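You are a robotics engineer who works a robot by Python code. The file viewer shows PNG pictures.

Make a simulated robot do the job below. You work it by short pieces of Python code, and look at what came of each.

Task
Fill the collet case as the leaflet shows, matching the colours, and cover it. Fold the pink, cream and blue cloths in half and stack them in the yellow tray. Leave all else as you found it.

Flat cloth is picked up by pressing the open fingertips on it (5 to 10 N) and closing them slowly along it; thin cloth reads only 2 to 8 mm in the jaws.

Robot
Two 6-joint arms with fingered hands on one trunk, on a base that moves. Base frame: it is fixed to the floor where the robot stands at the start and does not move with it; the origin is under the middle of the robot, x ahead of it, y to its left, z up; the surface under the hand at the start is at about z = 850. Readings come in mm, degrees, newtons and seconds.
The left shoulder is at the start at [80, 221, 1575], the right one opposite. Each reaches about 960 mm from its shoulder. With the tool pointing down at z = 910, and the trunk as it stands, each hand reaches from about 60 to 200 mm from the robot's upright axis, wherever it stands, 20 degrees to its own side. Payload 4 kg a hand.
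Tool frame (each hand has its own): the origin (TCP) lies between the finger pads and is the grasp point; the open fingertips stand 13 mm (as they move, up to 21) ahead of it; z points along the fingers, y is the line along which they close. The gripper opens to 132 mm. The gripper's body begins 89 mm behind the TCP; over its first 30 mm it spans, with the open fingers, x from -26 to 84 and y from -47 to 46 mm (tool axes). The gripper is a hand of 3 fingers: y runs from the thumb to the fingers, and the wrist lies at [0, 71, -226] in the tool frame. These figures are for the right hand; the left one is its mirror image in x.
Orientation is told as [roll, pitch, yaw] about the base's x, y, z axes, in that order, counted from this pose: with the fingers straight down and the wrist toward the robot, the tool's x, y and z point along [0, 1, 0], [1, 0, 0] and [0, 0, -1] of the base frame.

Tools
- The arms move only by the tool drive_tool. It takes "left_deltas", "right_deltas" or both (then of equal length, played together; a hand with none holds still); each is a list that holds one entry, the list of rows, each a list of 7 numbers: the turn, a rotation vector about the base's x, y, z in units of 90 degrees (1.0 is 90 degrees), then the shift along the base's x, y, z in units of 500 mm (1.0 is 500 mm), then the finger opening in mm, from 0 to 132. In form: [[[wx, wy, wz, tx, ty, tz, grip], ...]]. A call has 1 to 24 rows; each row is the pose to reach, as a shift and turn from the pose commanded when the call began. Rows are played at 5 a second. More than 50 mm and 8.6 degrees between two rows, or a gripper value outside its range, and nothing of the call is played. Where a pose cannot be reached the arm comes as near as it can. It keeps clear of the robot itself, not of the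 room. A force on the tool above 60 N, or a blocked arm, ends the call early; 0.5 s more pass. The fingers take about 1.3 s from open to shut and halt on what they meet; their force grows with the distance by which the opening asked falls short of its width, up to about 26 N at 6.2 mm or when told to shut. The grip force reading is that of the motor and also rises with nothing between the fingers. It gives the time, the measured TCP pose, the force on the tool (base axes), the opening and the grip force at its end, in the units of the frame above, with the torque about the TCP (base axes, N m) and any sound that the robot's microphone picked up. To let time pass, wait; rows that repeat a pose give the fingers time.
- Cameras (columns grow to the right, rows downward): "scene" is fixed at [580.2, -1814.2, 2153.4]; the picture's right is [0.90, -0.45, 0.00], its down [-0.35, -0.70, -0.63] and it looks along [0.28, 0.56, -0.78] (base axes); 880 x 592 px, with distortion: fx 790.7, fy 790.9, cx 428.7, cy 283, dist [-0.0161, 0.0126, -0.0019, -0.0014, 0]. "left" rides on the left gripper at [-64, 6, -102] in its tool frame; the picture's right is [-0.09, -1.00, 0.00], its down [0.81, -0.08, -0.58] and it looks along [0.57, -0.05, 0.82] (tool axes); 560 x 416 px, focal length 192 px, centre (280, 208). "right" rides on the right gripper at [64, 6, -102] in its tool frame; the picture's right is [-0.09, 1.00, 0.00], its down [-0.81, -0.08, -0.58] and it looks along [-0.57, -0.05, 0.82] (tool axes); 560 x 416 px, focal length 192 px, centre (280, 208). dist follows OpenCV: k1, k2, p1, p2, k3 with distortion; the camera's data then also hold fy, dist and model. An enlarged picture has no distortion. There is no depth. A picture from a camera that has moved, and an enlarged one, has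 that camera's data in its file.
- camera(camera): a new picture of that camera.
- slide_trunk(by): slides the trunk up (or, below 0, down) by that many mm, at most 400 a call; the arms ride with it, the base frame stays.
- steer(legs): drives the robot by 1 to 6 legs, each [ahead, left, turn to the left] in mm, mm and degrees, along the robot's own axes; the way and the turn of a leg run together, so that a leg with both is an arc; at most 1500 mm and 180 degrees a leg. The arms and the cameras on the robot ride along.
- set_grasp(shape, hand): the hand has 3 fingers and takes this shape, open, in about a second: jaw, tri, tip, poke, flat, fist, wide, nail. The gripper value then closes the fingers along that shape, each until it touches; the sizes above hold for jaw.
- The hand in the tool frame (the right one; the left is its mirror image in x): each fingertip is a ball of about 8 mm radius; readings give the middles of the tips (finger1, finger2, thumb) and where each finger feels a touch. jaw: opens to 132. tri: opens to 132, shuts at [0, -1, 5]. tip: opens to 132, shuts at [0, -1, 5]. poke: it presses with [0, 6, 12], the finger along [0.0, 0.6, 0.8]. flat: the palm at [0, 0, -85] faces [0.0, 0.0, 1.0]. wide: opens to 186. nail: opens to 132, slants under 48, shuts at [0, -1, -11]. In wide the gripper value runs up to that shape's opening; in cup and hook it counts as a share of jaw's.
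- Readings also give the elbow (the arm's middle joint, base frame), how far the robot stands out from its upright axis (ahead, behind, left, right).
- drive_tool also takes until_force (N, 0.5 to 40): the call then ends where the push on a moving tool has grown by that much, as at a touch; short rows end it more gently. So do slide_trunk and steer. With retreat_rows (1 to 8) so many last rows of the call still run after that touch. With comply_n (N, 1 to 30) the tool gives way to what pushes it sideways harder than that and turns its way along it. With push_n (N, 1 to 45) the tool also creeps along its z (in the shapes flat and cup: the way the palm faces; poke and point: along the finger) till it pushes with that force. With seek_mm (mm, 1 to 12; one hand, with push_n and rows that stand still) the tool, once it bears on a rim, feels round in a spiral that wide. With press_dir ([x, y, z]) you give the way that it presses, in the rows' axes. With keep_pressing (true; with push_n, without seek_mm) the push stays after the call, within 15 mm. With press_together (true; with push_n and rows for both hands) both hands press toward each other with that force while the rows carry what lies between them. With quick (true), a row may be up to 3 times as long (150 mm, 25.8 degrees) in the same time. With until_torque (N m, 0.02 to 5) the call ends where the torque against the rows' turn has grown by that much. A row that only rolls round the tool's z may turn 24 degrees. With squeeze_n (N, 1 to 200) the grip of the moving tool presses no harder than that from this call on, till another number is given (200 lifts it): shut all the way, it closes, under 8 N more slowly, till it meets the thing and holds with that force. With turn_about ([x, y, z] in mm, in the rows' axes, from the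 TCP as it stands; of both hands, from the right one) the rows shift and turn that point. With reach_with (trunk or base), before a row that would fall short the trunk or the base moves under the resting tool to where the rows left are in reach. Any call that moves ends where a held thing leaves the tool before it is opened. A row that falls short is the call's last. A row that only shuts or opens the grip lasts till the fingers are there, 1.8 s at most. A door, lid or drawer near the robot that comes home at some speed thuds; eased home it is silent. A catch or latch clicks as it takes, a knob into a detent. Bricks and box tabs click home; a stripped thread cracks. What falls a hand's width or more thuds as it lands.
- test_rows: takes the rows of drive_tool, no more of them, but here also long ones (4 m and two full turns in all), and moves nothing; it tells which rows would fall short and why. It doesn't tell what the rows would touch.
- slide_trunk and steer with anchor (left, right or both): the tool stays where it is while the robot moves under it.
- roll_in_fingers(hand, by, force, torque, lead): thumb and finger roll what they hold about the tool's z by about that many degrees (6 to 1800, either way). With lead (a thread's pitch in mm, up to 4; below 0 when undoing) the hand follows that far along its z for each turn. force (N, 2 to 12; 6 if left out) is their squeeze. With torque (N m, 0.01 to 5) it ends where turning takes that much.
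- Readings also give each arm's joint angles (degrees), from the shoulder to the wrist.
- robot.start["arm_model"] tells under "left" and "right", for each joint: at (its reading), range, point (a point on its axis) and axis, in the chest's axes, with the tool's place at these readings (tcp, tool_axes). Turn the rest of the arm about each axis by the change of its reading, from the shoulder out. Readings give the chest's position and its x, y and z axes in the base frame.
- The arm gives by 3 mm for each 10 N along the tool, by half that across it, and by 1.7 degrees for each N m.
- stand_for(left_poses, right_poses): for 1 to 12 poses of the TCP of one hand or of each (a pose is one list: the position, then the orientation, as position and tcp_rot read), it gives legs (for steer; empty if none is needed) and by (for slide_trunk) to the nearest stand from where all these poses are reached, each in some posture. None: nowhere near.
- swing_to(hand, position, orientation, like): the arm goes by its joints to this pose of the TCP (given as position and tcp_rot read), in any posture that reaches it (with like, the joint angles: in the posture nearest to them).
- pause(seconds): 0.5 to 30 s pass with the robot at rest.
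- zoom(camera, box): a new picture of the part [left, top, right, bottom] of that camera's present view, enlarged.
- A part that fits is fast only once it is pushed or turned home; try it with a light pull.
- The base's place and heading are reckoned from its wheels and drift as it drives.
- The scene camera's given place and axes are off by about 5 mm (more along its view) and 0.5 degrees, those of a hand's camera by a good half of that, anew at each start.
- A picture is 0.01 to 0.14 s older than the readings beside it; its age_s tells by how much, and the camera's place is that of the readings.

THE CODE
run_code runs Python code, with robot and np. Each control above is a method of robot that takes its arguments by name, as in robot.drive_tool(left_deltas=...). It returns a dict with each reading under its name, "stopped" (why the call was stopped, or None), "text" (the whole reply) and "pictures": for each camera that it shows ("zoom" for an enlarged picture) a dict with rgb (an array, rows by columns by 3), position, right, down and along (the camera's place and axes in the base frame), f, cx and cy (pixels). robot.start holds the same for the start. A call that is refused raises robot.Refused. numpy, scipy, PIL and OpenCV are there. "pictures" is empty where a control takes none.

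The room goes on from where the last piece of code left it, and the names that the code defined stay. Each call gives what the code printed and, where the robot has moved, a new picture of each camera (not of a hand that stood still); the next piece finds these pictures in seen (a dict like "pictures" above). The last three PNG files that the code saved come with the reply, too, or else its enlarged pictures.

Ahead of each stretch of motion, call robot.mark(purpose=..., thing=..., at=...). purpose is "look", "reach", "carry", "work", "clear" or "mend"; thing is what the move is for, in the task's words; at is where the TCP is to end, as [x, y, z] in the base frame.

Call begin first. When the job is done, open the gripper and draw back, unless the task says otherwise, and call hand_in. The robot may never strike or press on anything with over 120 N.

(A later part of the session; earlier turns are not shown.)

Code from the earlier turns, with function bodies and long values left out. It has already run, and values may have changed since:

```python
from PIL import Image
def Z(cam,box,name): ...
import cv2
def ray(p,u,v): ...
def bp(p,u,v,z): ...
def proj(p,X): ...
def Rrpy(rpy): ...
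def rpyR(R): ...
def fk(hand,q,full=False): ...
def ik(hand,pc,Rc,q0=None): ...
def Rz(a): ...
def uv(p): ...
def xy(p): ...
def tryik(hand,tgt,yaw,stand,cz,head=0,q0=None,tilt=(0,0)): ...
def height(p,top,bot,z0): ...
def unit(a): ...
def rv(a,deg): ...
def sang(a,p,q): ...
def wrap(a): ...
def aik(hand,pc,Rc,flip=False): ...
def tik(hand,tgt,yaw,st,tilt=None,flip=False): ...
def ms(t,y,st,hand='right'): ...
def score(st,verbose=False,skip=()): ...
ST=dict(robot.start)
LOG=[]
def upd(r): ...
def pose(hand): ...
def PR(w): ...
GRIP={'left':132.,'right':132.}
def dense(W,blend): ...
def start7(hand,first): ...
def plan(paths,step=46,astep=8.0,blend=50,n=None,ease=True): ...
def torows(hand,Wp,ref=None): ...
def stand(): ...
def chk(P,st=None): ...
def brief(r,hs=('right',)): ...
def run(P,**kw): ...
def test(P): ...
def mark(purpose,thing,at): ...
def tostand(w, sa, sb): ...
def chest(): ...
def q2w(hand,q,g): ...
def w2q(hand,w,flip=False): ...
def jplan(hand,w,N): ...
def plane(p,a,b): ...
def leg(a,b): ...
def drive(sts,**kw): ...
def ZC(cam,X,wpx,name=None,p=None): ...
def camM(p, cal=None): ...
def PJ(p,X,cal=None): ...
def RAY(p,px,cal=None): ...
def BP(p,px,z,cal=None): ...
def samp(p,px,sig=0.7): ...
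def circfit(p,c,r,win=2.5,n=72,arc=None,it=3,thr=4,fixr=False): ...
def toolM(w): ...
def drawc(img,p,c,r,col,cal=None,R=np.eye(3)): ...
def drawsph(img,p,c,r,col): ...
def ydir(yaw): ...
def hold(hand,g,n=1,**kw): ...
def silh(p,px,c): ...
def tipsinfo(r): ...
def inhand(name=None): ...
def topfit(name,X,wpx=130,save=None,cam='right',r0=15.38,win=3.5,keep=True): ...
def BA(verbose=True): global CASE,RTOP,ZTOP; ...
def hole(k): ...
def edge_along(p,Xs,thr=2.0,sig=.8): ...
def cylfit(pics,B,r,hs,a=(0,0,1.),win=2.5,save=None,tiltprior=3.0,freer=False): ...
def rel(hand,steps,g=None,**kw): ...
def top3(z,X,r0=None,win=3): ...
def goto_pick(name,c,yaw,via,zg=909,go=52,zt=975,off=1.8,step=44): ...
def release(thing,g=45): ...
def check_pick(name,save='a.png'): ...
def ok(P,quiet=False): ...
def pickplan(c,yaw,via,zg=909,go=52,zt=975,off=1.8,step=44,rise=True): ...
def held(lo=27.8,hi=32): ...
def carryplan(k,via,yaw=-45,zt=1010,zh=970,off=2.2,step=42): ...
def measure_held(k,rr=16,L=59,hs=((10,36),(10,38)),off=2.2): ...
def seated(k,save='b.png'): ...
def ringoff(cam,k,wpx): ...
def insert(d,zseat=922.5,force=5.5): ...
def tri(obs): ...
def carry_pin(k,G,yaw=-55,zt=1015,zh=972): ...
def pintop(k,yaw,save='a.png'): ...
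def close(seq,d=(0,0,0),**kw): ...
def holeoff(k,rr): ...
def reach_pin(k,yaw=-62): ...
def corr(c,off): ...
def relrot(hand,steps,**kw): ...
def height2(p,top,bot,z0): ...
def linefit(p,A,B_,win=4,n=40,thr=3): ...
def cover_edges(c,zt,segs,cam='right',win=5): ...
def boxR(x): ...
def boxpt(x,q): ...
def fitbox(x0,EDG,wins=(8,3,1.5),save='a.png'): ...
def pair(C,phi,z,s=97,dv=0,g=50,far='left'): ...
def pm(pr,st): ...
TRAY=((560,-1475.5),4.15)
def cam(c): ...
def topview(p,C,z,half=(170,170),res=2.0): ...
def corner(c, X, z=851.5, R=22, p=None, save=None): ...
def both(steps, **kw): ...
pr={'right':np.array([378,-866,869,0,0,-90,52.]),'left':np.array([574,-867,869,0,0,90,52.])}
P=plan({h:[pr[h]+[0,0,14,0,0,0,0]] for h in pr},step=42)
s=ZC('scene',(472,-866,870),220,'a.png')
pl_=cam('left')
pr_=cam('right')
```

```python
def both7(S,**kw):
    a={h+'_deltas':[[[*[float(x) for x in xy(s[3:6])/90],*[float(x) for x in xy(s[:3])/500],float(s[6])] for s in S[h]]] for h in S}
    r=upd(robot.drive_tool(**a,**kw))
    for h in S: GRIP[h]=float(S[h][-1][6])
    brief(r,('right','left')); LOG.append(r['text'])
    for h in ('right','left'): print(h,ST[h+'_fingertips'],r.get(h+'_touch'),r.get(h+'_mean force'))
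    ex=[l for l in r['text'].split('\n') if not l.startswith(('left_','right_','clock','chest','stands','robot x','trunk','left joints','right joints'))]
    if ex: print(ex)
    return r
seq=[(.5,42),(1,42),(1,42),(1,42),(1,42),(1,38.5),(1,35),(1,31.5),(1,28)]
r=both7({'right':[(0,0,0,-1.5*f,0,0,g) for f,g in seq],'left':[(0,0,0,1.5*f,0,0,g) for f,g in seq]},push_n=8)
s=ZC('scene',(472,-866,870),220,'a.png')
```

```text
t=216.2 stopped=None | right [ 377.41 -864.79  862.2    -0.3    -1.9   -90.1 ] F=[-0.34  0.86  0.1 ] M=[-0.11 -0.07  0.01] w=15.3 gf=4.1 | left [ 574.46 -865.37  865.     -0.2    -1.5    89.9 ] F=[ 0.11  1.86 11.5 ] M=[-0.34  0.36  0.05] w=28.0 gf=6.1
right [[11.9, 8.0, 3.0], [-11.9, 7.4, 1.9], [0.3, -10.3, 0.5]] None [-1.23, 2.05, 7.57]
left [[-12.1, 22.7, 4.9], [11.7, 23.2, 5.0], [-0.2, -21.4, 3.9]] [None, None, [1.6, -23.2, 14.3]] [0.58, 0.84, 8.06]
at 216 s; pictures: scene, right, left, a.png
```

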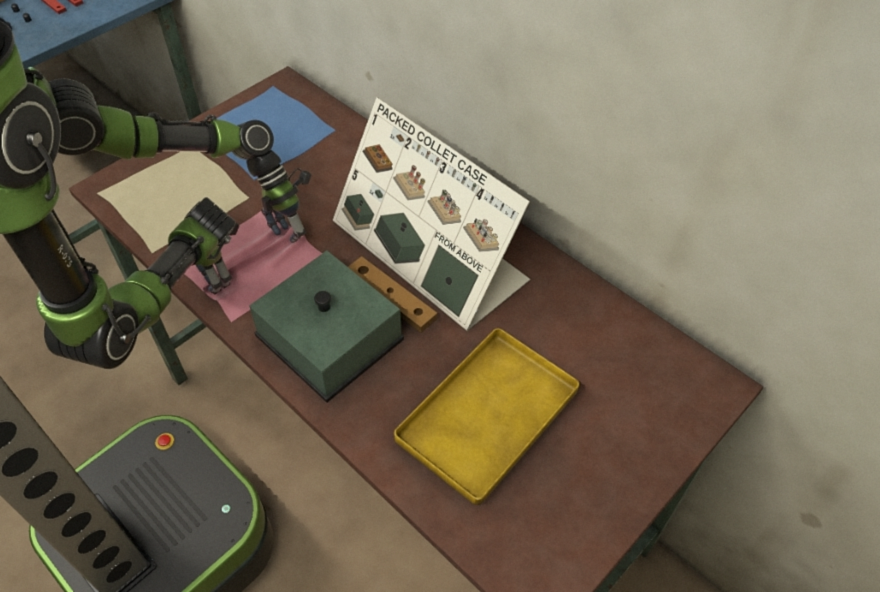

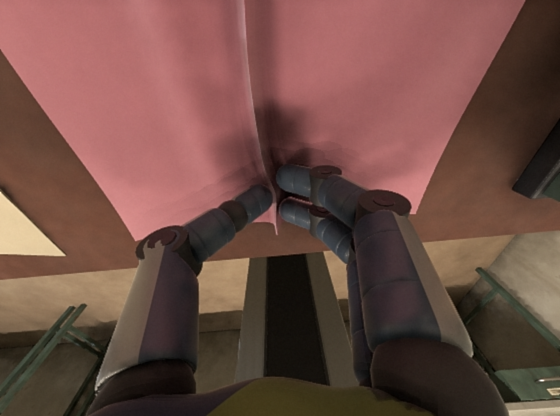

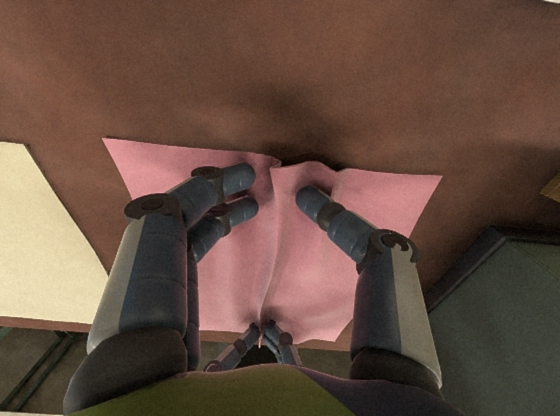

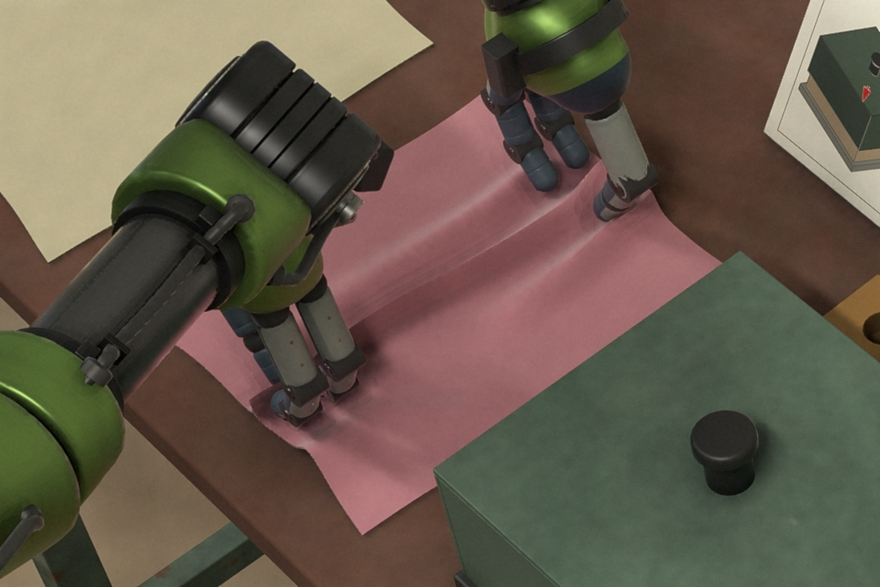

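```python
pl_=cam('left'); pr_=cam('right')
print('far corners',BP(pl_,[(103,138),(443,176)],851.5))
print('near corners',BP(pr_,[(136,240),(424,214)],851.5))
print('scene',BP(s,[(364,534)],851.5))
print(LOG[-1])
a_=ZC('left',pose('left')[:3],240,'a.png',p=pl_); b_=ZC('right',pose('right')[:3],240,'b.png',p=pr_)
```

```text
far corners [[ 598.23 -757.09  851.5 ]
 [ 597.42 -970.42  851.5 ]]
near corners [[ 344.25 -750.33  851.5 ]
 [ 342.98 -972.25  851.5 ]]
scene [[ 350.7  -963.38  851.5 ]]
clock: 216.2
left_position: [824.9, -631.2, 865.0]
left_tcp_rot: [-0.2, -1.5, 108.9]
left_wrist_force: [-0.5, 1.8, 11.5]
left_mean force: [0.58, 0.84, 8.06]
left_moment: [-0.44, 0.23, 0.05]
left_width: 28.0
left_grasp_force: 6.1
left_shape: jaw
left_fingertips: [[-12.1, 22.7, 4.9], [11.7, 23.2, 5.0], [-0.2, -21.4, 3.9]]
left_touch: [-, -, [1.6, -23.2, 14.3]]
left_joint angles: [-19.3, 27.8, 0.0, 39.3, 42.5, -60.5, 89.2]
left_elbow: [502.0, -571.0, 1261.0]
right_position: [638.4, -694.8, 862.2]
right_tcp_rot: [-0.3, -1.9, -71.1]
right_wrist_force: [-0.6, 0.7, 0.1]
right_mean force: [-1.23, 2.05, 7.57]
right_moment: [-0.08, -0.1, 0.01]
right_width: 15.3
right_grasp_force: 4.1
right_shape: jaw
right_fingertips: [[11.9, 8.0, 3.0], [-11.9, 7.4, 1.9], [0.3, -10.3, 0.5]]
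right_joint angles: [-27.3, -6.9, 0.0, 85.0, 37.6, -63.8, 105.1]
right_elbow: [435.0, -993.0, 1198.0]
left joints allow a turn about the tool's z of: [20.0, -60.0]
right joints allow a turn about the tool's z of: [40.0, -120.0]
trunk travel left (down, up): [-827.0, 13.0]
robot x, y, heading: [287.6, -805.1, 19.2]
stands out: [650.0, 290.0, 310.0, 320.0]
chest position: [292.1, -804.7, 1574.7]
chest axes: [[0.9436, 0.3312, -0.0007], [-0.3312, 0.9436, -0.0003], [0.0005, 0.0005, 1.0]]
at 217 s; pictures: a.png, b.png
```

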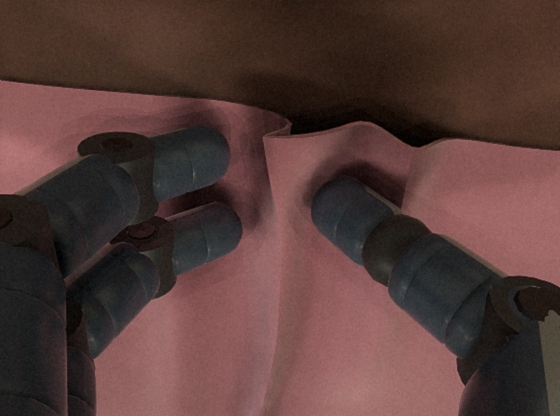

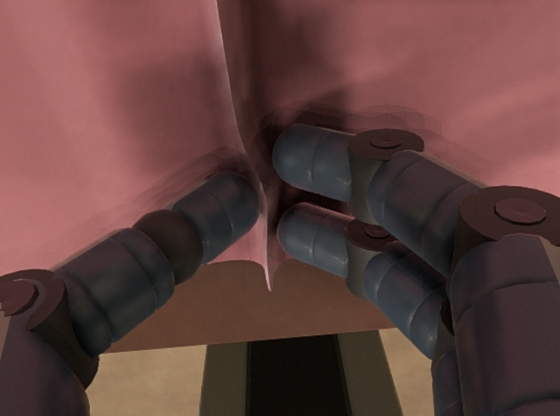

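```python
r=both([(0,0,0,g) for g in (24,20,16,12,8,4,0,0,0)])
pl_=cam('left'); pr_=cam('right')
a_=ZC('left',pose('left')[:3],240,'a.png',p=pl_); b_=ZC('right',pose('right')[:3],240,'b.png',p=pr_)
```

```text
t=220.3 stopped=None | right [ 378.42 -864.93  862.7    -0.3    -1.9   -90.1 ] F=[ 0.31 -0.32  2.9 ] M=[-0.17 -0.04 -0.01] w=5.6 gf=26.2 | left [ 573.93 -864.45  862.5    -0.1    -1.8    89.8 ] F=[1.52 3.5  5.8 ] M=[-0.09  0.48  0.02] w=9.0 gf=25.8
right [[12.0, 6.4, 3.6], [-11.6, 6.9, 2.7], [0.1, -5.2, 0.4]] None [-0.28, -0.41, 3.66]
left [[-11.4, 10.1, 3.0], [12.5, 8.0, 3.3], [0.3, -2.5, 0.5]] None [-0.51, 4.23, 7.96]
at 220 s; pictures: scene, right, left, a.png, b.png
```

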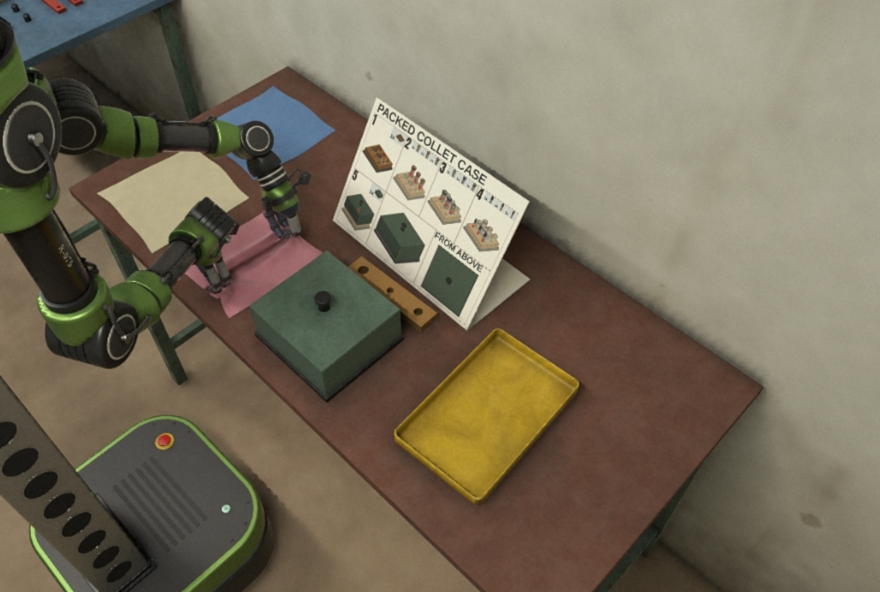

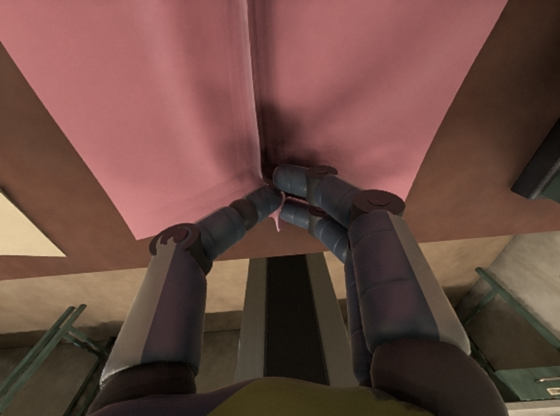

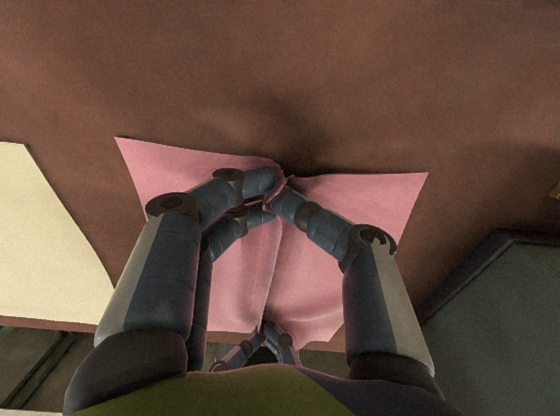

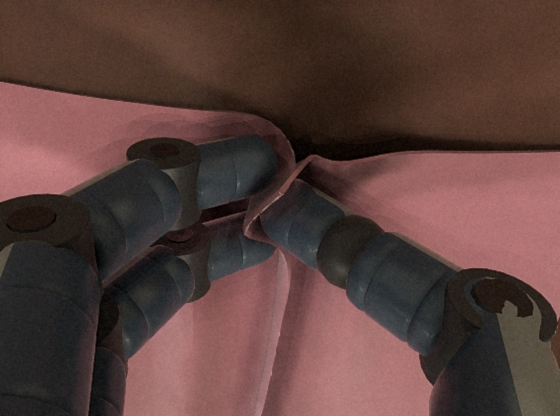

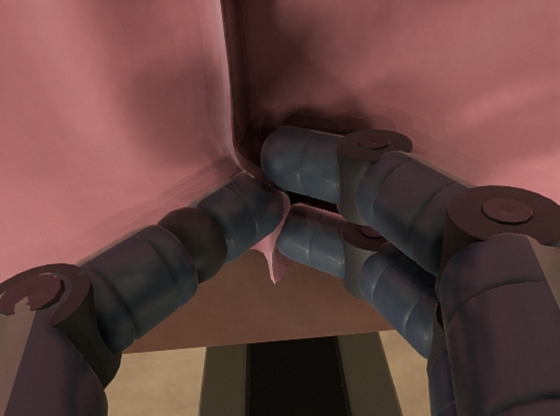

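```python
print('far corners',BP(pl_,[(115,136),(429,172)],851.5),'near',BP(pr_,[(136,240)],851.5))
mark('work','pink cloth',pose('right')[:3]+[0,0,262])
zs=[3,9,17,27,39,53,69,86,104,122,140,160,185,210,232,250,262]
r=both([(0,0,z,0) for z in zs])
s=ZC('scene',(472,-866,1060),260,'a.png')
```

```text
far corners [[ 600.37 -765.68  851.5 ]
 [ 598.84 -958.51  851.5 ]] near [[ 345.4  -751.29  851.5 ]]
t=224.3 stopped=None | right [ 378.39 -865.02 1123.9    -0.3    -1.9   -90.1 ] F=[ 0.92  0.21 -1.4 ] M=[-0.04 -0.02  0.  ] w=5.3 gf=26.6 | left [ 573.75 -864.07 1122.5     0.     -1.7    89.8 ] F=[0.54 0.66 0.4 ] M=[-0.09  0.34  0.03] w=8.3 gf=25.7
right [[12.0, 6.4, 3.6], [-11.6, 6.9, 2.7], [0.1, -5.2, 0.4]] None None
left [[-12.2, 9.3, 2.5], [11.5, 7.3, 3.6], [0.3, -2.5, 0.5]] None None
at 224 s; pictures: scene, right, left, a.png
```

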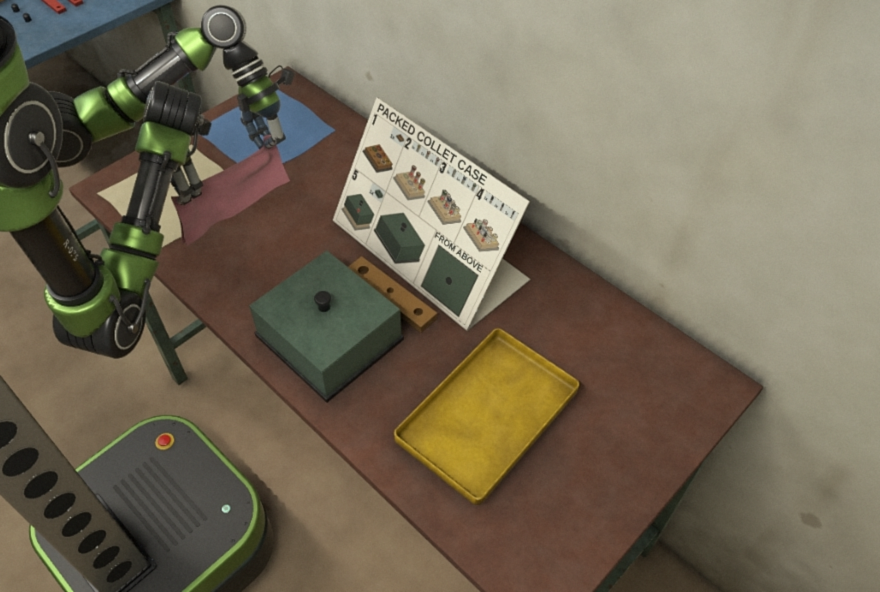

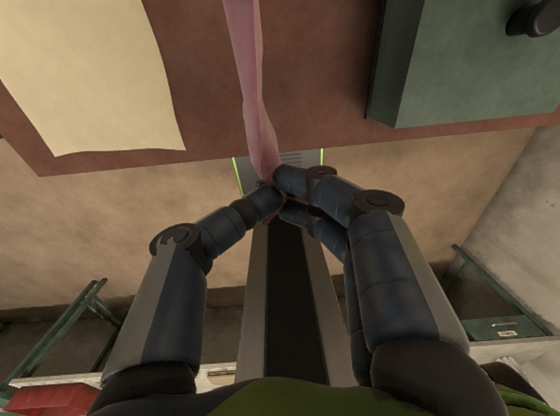

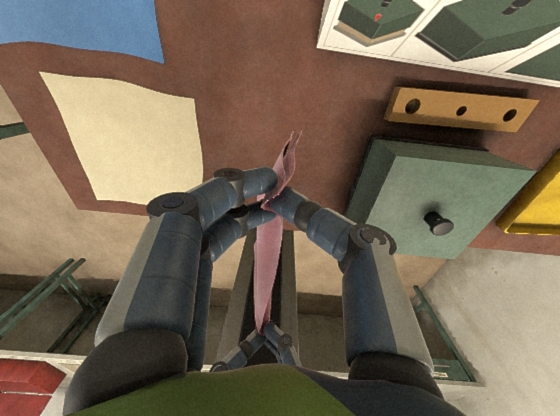

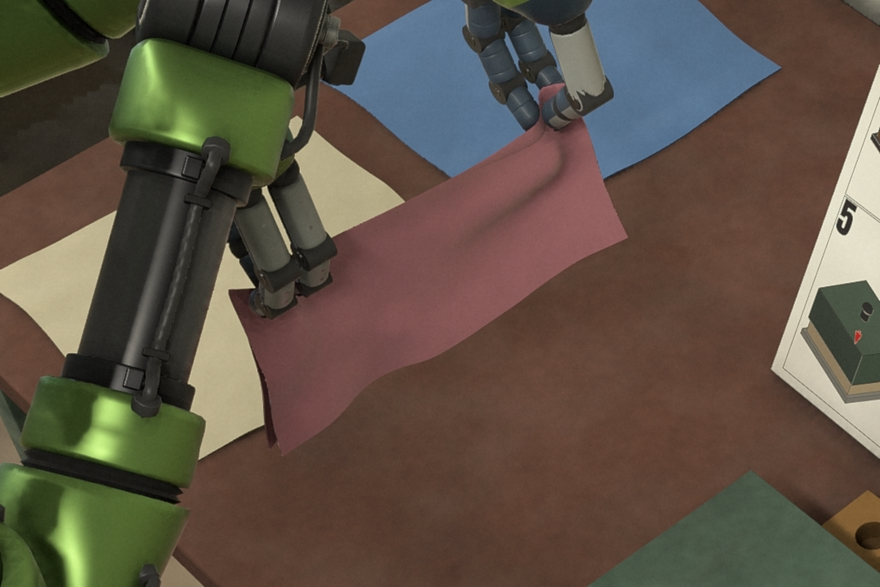

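```python
def onv(p,px,v):
    o,d=RAY(p,px); return o+d*((v-o[1])/d[:,1])[:,None]
print(onv(s,[(282,456),(272,447),(627,237),(440,355),(229,290),(430,190)],-863))
pl_=cam('left'); print('far corner',tri([(s,(627,237)),(pl_,(302,131))]))
print(np.array(stand()))
# lay pose: fold edge on the tray's right side
def tray_stand(dv):
    C,phi=TRAY; c=np.array([C[0],C[1],0])+ydir(phi+90)*dv
    mid=(pose('left')[:3]+pose('right')[:3])/2; st=stand(); relm=Rz(-st[2])@(mid-[st[0],st[1],0])
    d=pose('left')[:3]-pose('right')[:3]; a=np.degrees(np.arctan2(d[1],d[0]))-st[2]
    hd=phi-a; b=c-Rz(hd)@relm; return (b[0],b[1],hd)
print(tray_stand(70))
```

```text
[[ 353.61 -863.   1001.33]
 [ 349.85 -863.   1012.17]
 [ 608.93 -863.   1001.2 ]
 [ 466.15 -863.   1001.79]
 [ 357.34 -863.   1133.8 ]
 [ 487.5  -863.   1120.83]]
far corner (array([ 595.25, -884.4 , 1025.01]), [0.45, 0.45])
[   9.85 -854.78    0.2  1574.7 ]
(np.float64(89.11843757842075), np.float64(-1427.4121108331344), np.float64(4.071026766205626))
at 225 s; pictures: none, as the robot has not moved
```

```python
sb=ZC('scene',(60,-900,200),330,'a.png')
pr_=cam('right')
print('base sides (right cam)',[BP(pr_,[(236,170),(243,195),(322,150),(321,165)],z)[:,:2].round(0).tolist() for z in (200,250,300)])
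S=dict(cam('scene'))
def bps(u,v,z):
    K=np.array([[S['f'],0,S['cx']],[0,S['fy'],S['cy']],[0,0,1]]); x,y=cv2.undistortPoints(np.array([[[u,v]]],float),K,np.array(S['dist']))[0,0]
    return BP(S,(x*S['f']+S['cx'],y*S['f']+S['cy']),z)[0]
print([[bps(u,v,z)[:2].round(0).tolist() for u,v in [(110,442),(200,423),(250,485),(240,560)]] for z in (200,250,300)])
```

```text
base sides (right cam) [[[15.0, -612.0], [-152.0, -617.0], [77.0, -1097.0], [-9.0, -1094.0]], [[35.0, -624.0], [-123.0, -629.0], [95.0, -1086.0], [13.0, -1083.0]], [[56.0, -637.0], [-94.0, -642.0], [113.0, -1075.0], [35.0, -1072.0]]]
[[[66.0, -581.0], [274.0, -707.0], [260.0, -953.0], [121.0, -1095.0]], [[64.0, -616.0], [266.0, -738.0], [252.0, -978.0], [117.0, -1116.0]], [[61.0, -650.0], [258.0, -769.0], [245.0, -1003.0], [113.0, -1137.0]]]
at 225 s; pictures: a.png
```

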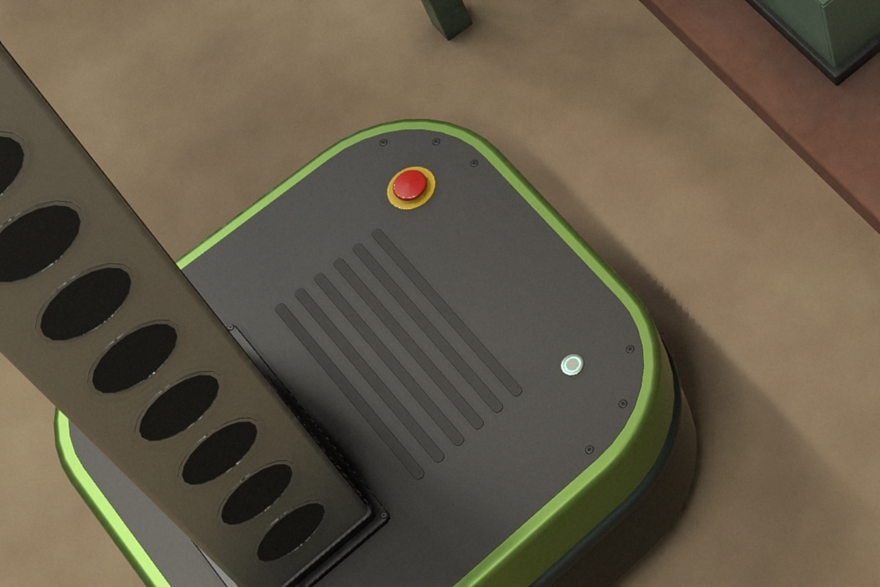

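```python
ts=tray_stand(60); print(ts)
mark('carry','pink cloth',(465,-1520,872))
r=drive([ts])
```

```text
(np.float64(89.84211606127872), np.float64(-1437.3858909316452), np.float64(4.071026766205626))
legs [[  58.24 -585.3     3.87]] stand [   88.61 -1453.22     3.9   1574.7 ]
t=228.6 stopped=None | right [  454.95 -1442.51  1123.7     -0.3     -1.8    -86.7 ] F=[ 0.89  0.75 -0.4 ] M=[-0.13 -0.01  0.03] w=5.3 gf=26.0 | left [  649.56 -1430.2   1123.       0.      -1.7     93.3 ] F=[1.15 1.19 0.6 ] M=[-0.2   0.41  0.02] w=8.3 gf=26.3
at 229 s; pictures: scene, right, left
```

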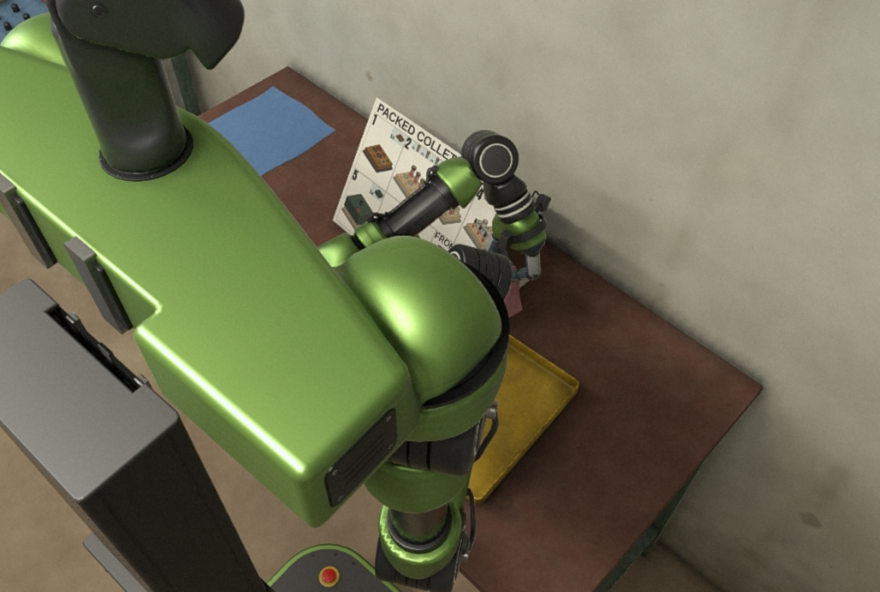

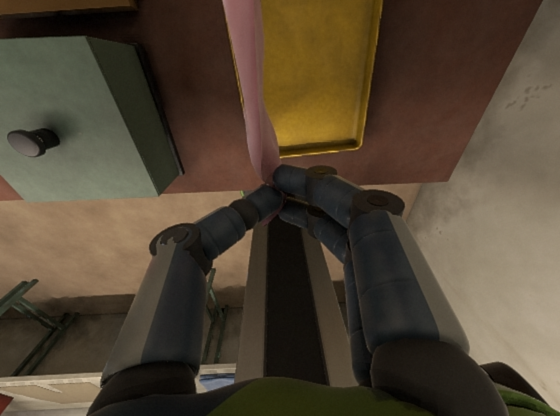

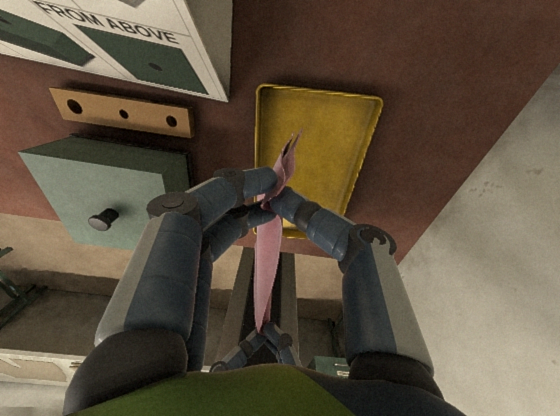

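```python
def tray_view(save='a.png',z=875,C=None,phi=None,mark_=True):
    C=C if C is not None else TRAY[0]; phi=phi if phi is not None else TRAY[1]
    ims=[]
    for c,X,wp in (('left',(C[0],C[1],865),260),('right',(C[0]-70,C[1],865),300)):
        p=ZC(c,X,wp); im,us,vs=topview(p,C,z,half=(190,150))
        if mark_:
            q=np.array([C[0],C[1],0])+np.array([[155,102,0],[155,-102,0],[-155,-102,0],[-155,102,0]])@Rz(phi).T
            cv2.polylines(im,[np.round(np.c_[(C[1]+150-q[:,1])*2,(C[0]+190-q[:,0])*2]).astype(np.int32)],True,(0,255,255),1)
        ims.append(im)
    Image.fromarray(np.hstack(ims)).save(save)
tray_view()
```

```text
at 229 s; pictures: a.png
```

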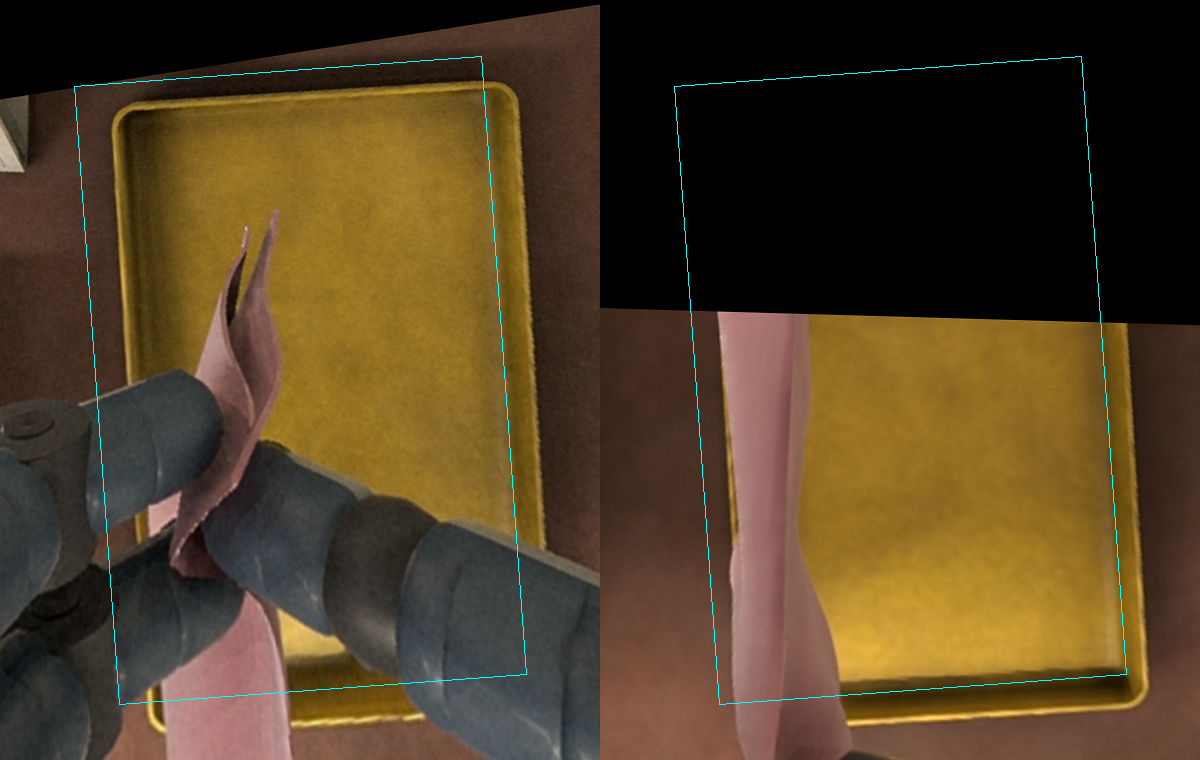

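```python
def lay_plan(C,phi,prof,shift=0):
    wl_,wr_=pose('left'),pose('right'); mid=(wl_[:3]+wr_[:3])/2; d=wl_[:3]-wr_[:3]; a=np.degrees(np.arctan2(d[1],d[0])); s_=np.linalg.norm(d[:2])/2
    t,n=ydir(phi),ydir(phi+90); W={'left':[],'right':[]}
    for nn,z in prof:
        c=np.array([C[0],C[1],z])+n*nn+t*shift
        W['left'].append(np.r_[c+t*s_,wl_[3],wl_[4],wl_[5]+phi-a,GRIP['left']]); W['right'].append(np.r_[c-t*s_,wr_[3],wr_[4],wr_[5]+phi-a,GRIP['right']])
    return {h:np.array(W[h]) for h in W}
prof=[(57,1113),(63,1092),(71,1064),(78,1034),(82,1008),(84,988),(84,976),(81,968),(74,961),(65,954),(55,947),(45,939),(34,930),(23,920),(12,910),(1,900),(-10,891),(-20,883),(-29,877),(-36,873),(-40,871)]
TC=((547,-1491),3.4)
P=lay_plan(*TC,prof); chk(P)
if ok(P):
    mark('carry','pink cloth',P['right'][-1]); r=run(P)
    a_=ZC('left',pose('left')[:3],330,'a.png'); s=ZC('scene',(560,-1480,860),240,'b.png')
```

```text
left 21 rows; min joint margin 10.3, min reach margin -1.9 end q [-29.6   42.72   0.    12.29  48.91 -46.16  86.55]
right 21 rows; min joint margin 16.3, min reach margin 167.4 end q [ -9.85 -13.13   0.    91.93  39.15 -75.02  91.64]
t=233.9 stopped=None | left [  646.3  -1524.15   870.7     -0.1     -1.8     93.3 ] F=[1.51 2.23 1.4 ] M=[-0.22  0.44  0.03] w=8.3 gf=26.1 | right [  451.69 -1535.83   871.2     -0.3     -1.8    -86.7 ] F=[0.62 1.48 0.1 ] M=[-0.16 -0.03  0.02] w=5.3 gf=26.0
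at 234 s; pictures: scene, right, left, a.png, b.png
```

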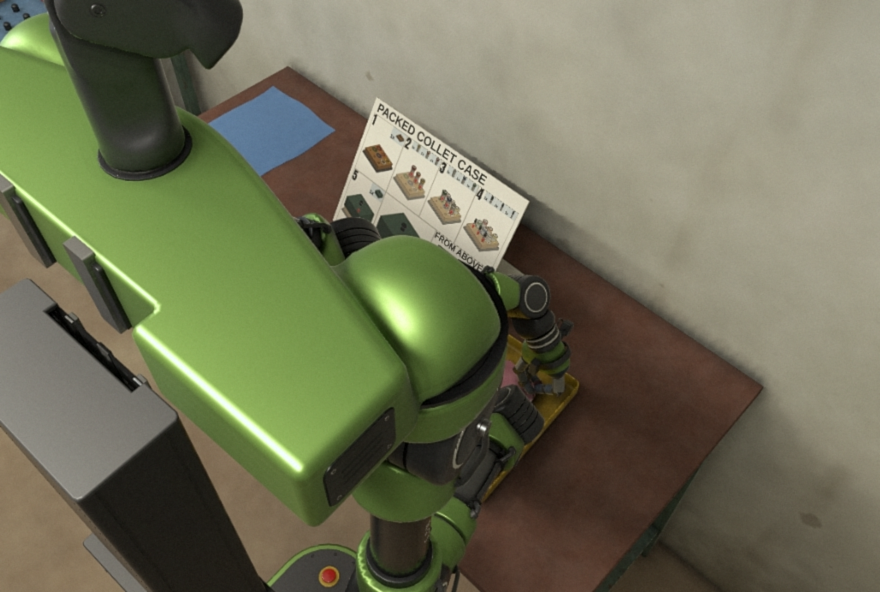

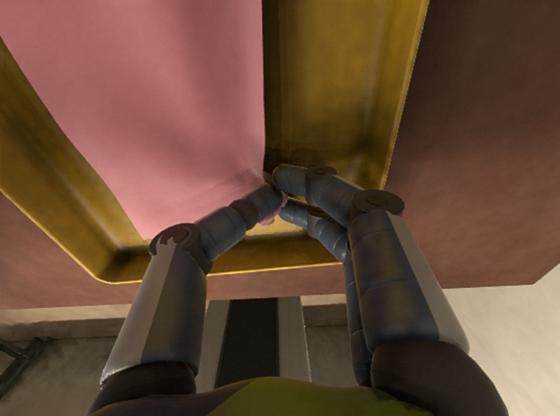

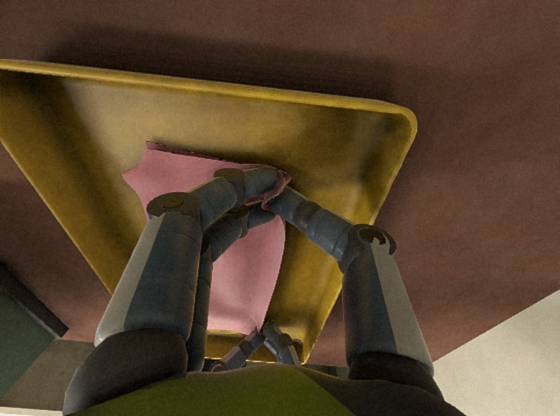

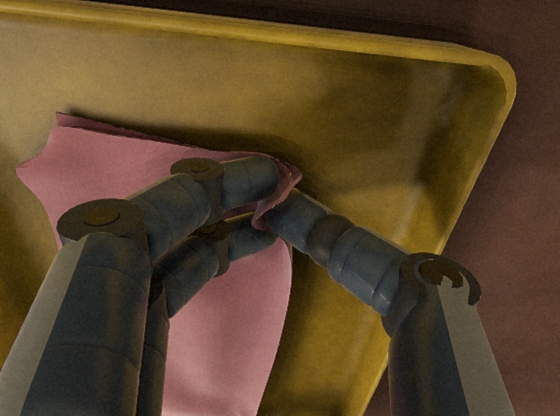

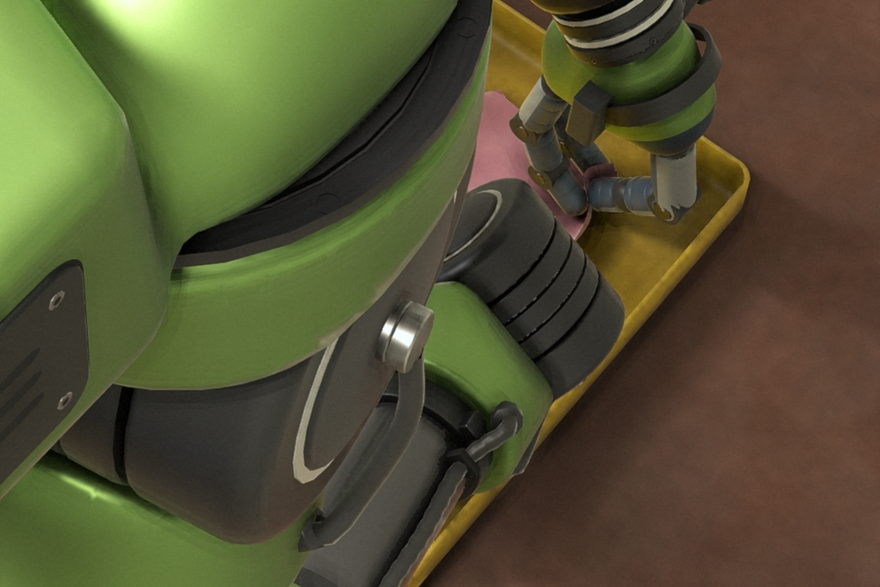

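```python
pl_=cam('left')
print(BP(pl_,[(147,141),(122,175),(275,170)],855)); pr_=cam('right'); print(BP(pr_,[(141,239),(35,90),(0,35)],855))
z=ZC('left',BP(pl_,(150,165),855)[0],110,'a.png',p=pl_)
z=ZC('right',BP(pr_,(140,215),855)[0],130,'b.png',p=pr_)
ims=[topview(q,TC[0],855,half=(180,130))[0] for q in (ZC('left',(600,-1480,855),400,p=pl_),ZC('right',(470,-1470,855),400,p=pr_))]
Image.fromarray(np.hstack(ims)).save('c.png')
```

```text
[[  665.02 -1439.37   855.  ]
 [  637.54 -1416.2    855.  ]
 [  659.49 -1520.99   855.  ]]
[[  408.   -1423.38   855.  ]
 [  511.48 -1416.86   855.  ]
 [  532.14 -1417.31   855.  ]]
at 234 s; pictures: a.png, b.png, c.png
```

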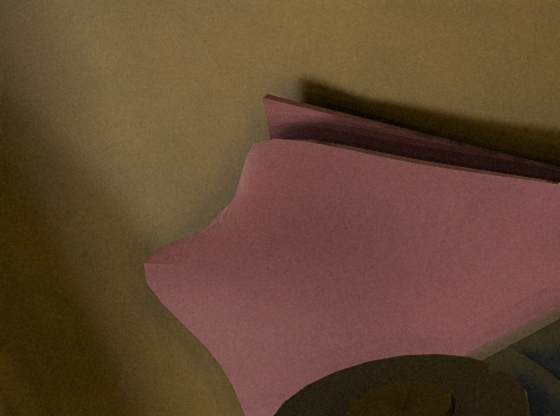

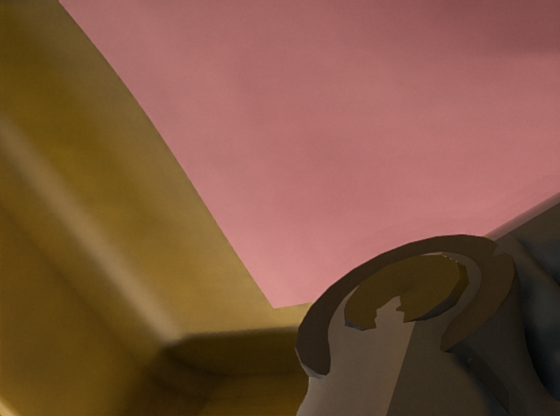

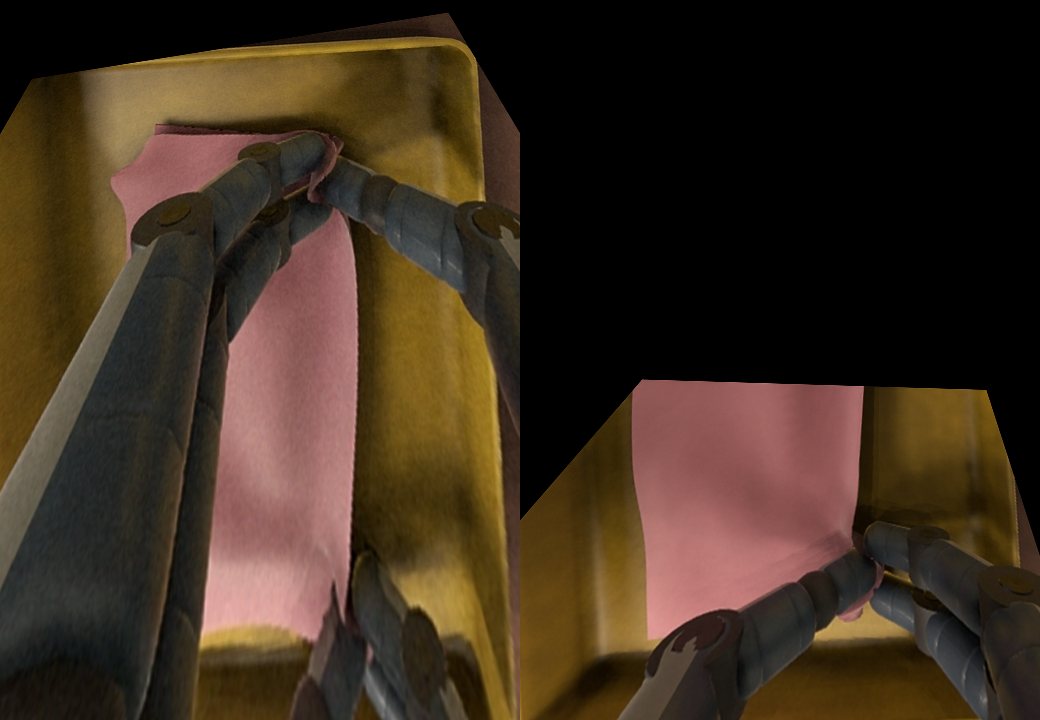

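```python
up=[(-36,874),(-24,884),(-4,902),(18,924),(40,948),(62,974),(82,996),(102,1006),(120,1006),(130,1003)]
P=lay_plan(*TC,up,shift=3); chk(P)
if ok(P):
    mark('mend','pink cloth',P['right'][-1]); r=run(P)
    r=upd(robot.slide_trunk(by=-28)); brief(r,('right','left')); print(np.array(stand()))
    a_=ZC('left',pose('left')[:3]-[0,0,70],200,'a.png')
```

```text
left 10 rows; min joint margin 10.3, min reach margin -0.1 end q [-11.7   16.31   0.    80.59  37.33 -88.74 103.  ]
right 10 rows; min joint margin 35.0, min reach margin 168.0 end q [-37.77  -3.86   0.   105.43  30.08 -77.63 128.36]
t=236.3 stopped=None | left [  639.24 -1354.83  1003.3     -0.1     -1.6     93.3 ] F=[2.09 0.55 0.5 ] M=[-0.07  0.49  0.01] w=8.3 gf=26.2 | right [  445.05 -1365.91  1003.1     -0.3     -2.     -86.6 ] F=[ 0.67  0.4  -0.5 ] M=[-0.04 -0.01  0.02] w=5.3 gf=25.9
t=237.5 stopped=None | right [  444.7 -1366.    975.2    -0.3    -1.9   -86.7] F=[ 0.89  0.43 -0.1 ] M=[-0.08  0.03  0.02] w=5.3 gf=25.4 | left [  639.3  -1354.96   975.8     -0.1     -1.7     93.3 ] F=[1.31 1.03 0.8 ] M=[-0.14  0.41  0.04] w=8.3 gf=26.2
[   88.61 -1453.22     3.9   1546.4 ]
at 238 s; pictures: scene, right, left, a.png
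```

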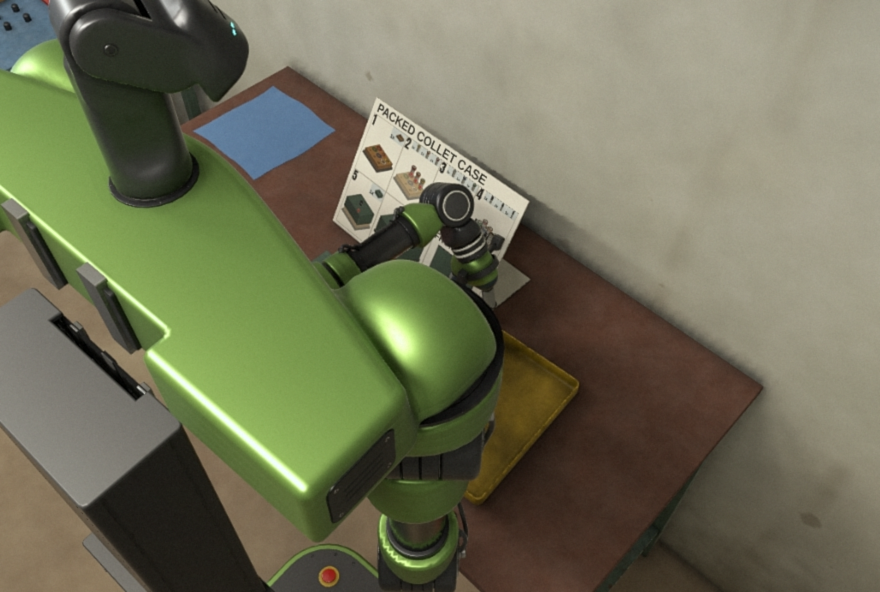

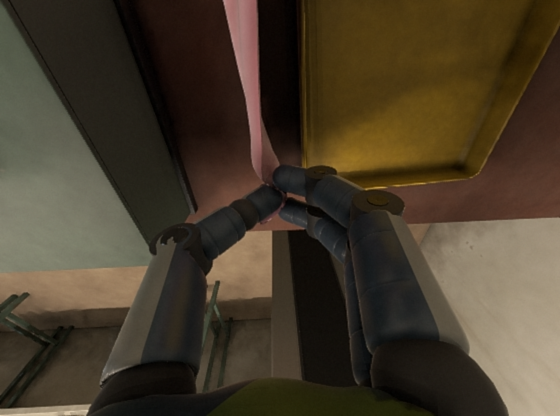

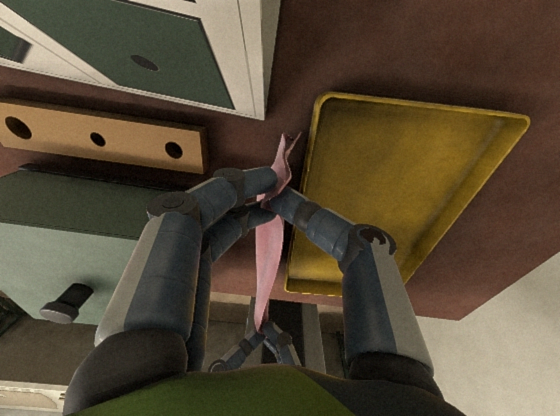

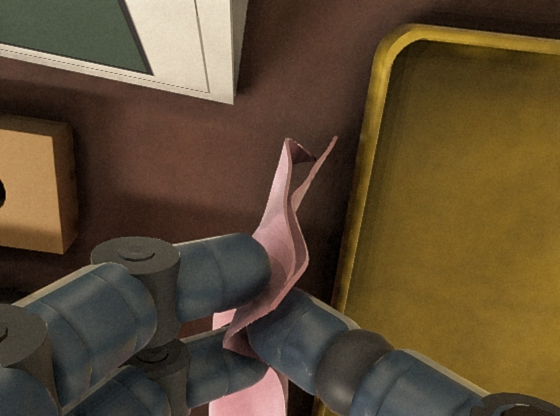

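```python
pl_=cam('left'); z=robot.zoom(camera='left',box=[245,115,339,185])['pictures']['zoom']; z['cam']='left'
Image.fromarray(z['rgb']).resize((1120,832),Image.BICUBIC).save('a.png')
pr_=cam('right'); z2_=robot.zoom(camera='right',box=[160,0,400,230])['pictures']['zoom']; Image.fromarray(z2_['rgb']).save('b.png')
```

```text
at 238 s; pictures: a.png, b.png
```

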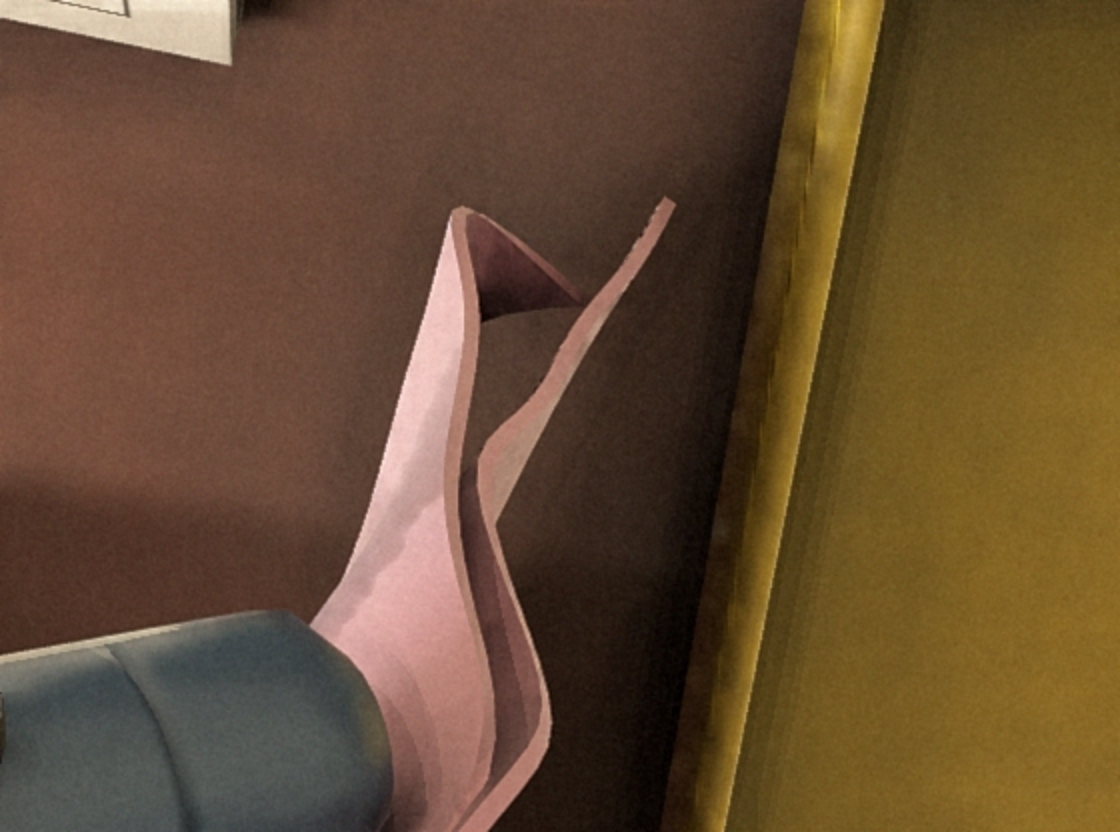

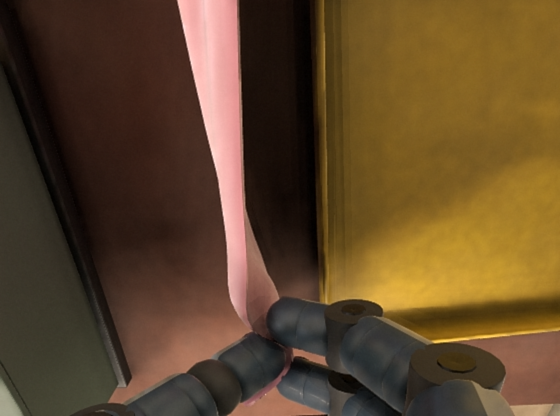

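```python
mark('mend','pink cloth',pose('right'))
r=both([(0,0,20,0),(0,12,34,0),(0,-20,34,0),(0,14,34,0),(0,-20,34,0),(0,4,34,0),(0,0,32,0),(0,0,26,0)])
z=robot.zoom(camera='left',box=[235,105,345,187])['pictures']['zoom']; Image.fromarray(z['rgb']).save('a.png')
```

```text
t=239.6 stopped=None | right [  444.69 -1366.63  1001.      -0.3     -1.9    -86.6 ] F=[ 0.38  0.5  -0.3 ] M=[-0.08 -0.08  0.01] w=5.3 gf=25.9 | left [  639.52 -1354.93  1002.1     -0.1     -1.7     93.3 ] F=[1.05 0.91 1.1 ] M=[-0.12  0.38  0.03] w=8.3 gf=26.0
right [[12.0, 6.4, 3.6], [-11.6, 6.9, 2.7], [0.1, -5.2, 0.4]] None None
left [[-12.2, 9.3, 2.5], [11.5, 7.3, 3.6], [0.3, -2.5, 0.5]] None None
at 240 s; pictures: scene, right, left, a.png
```

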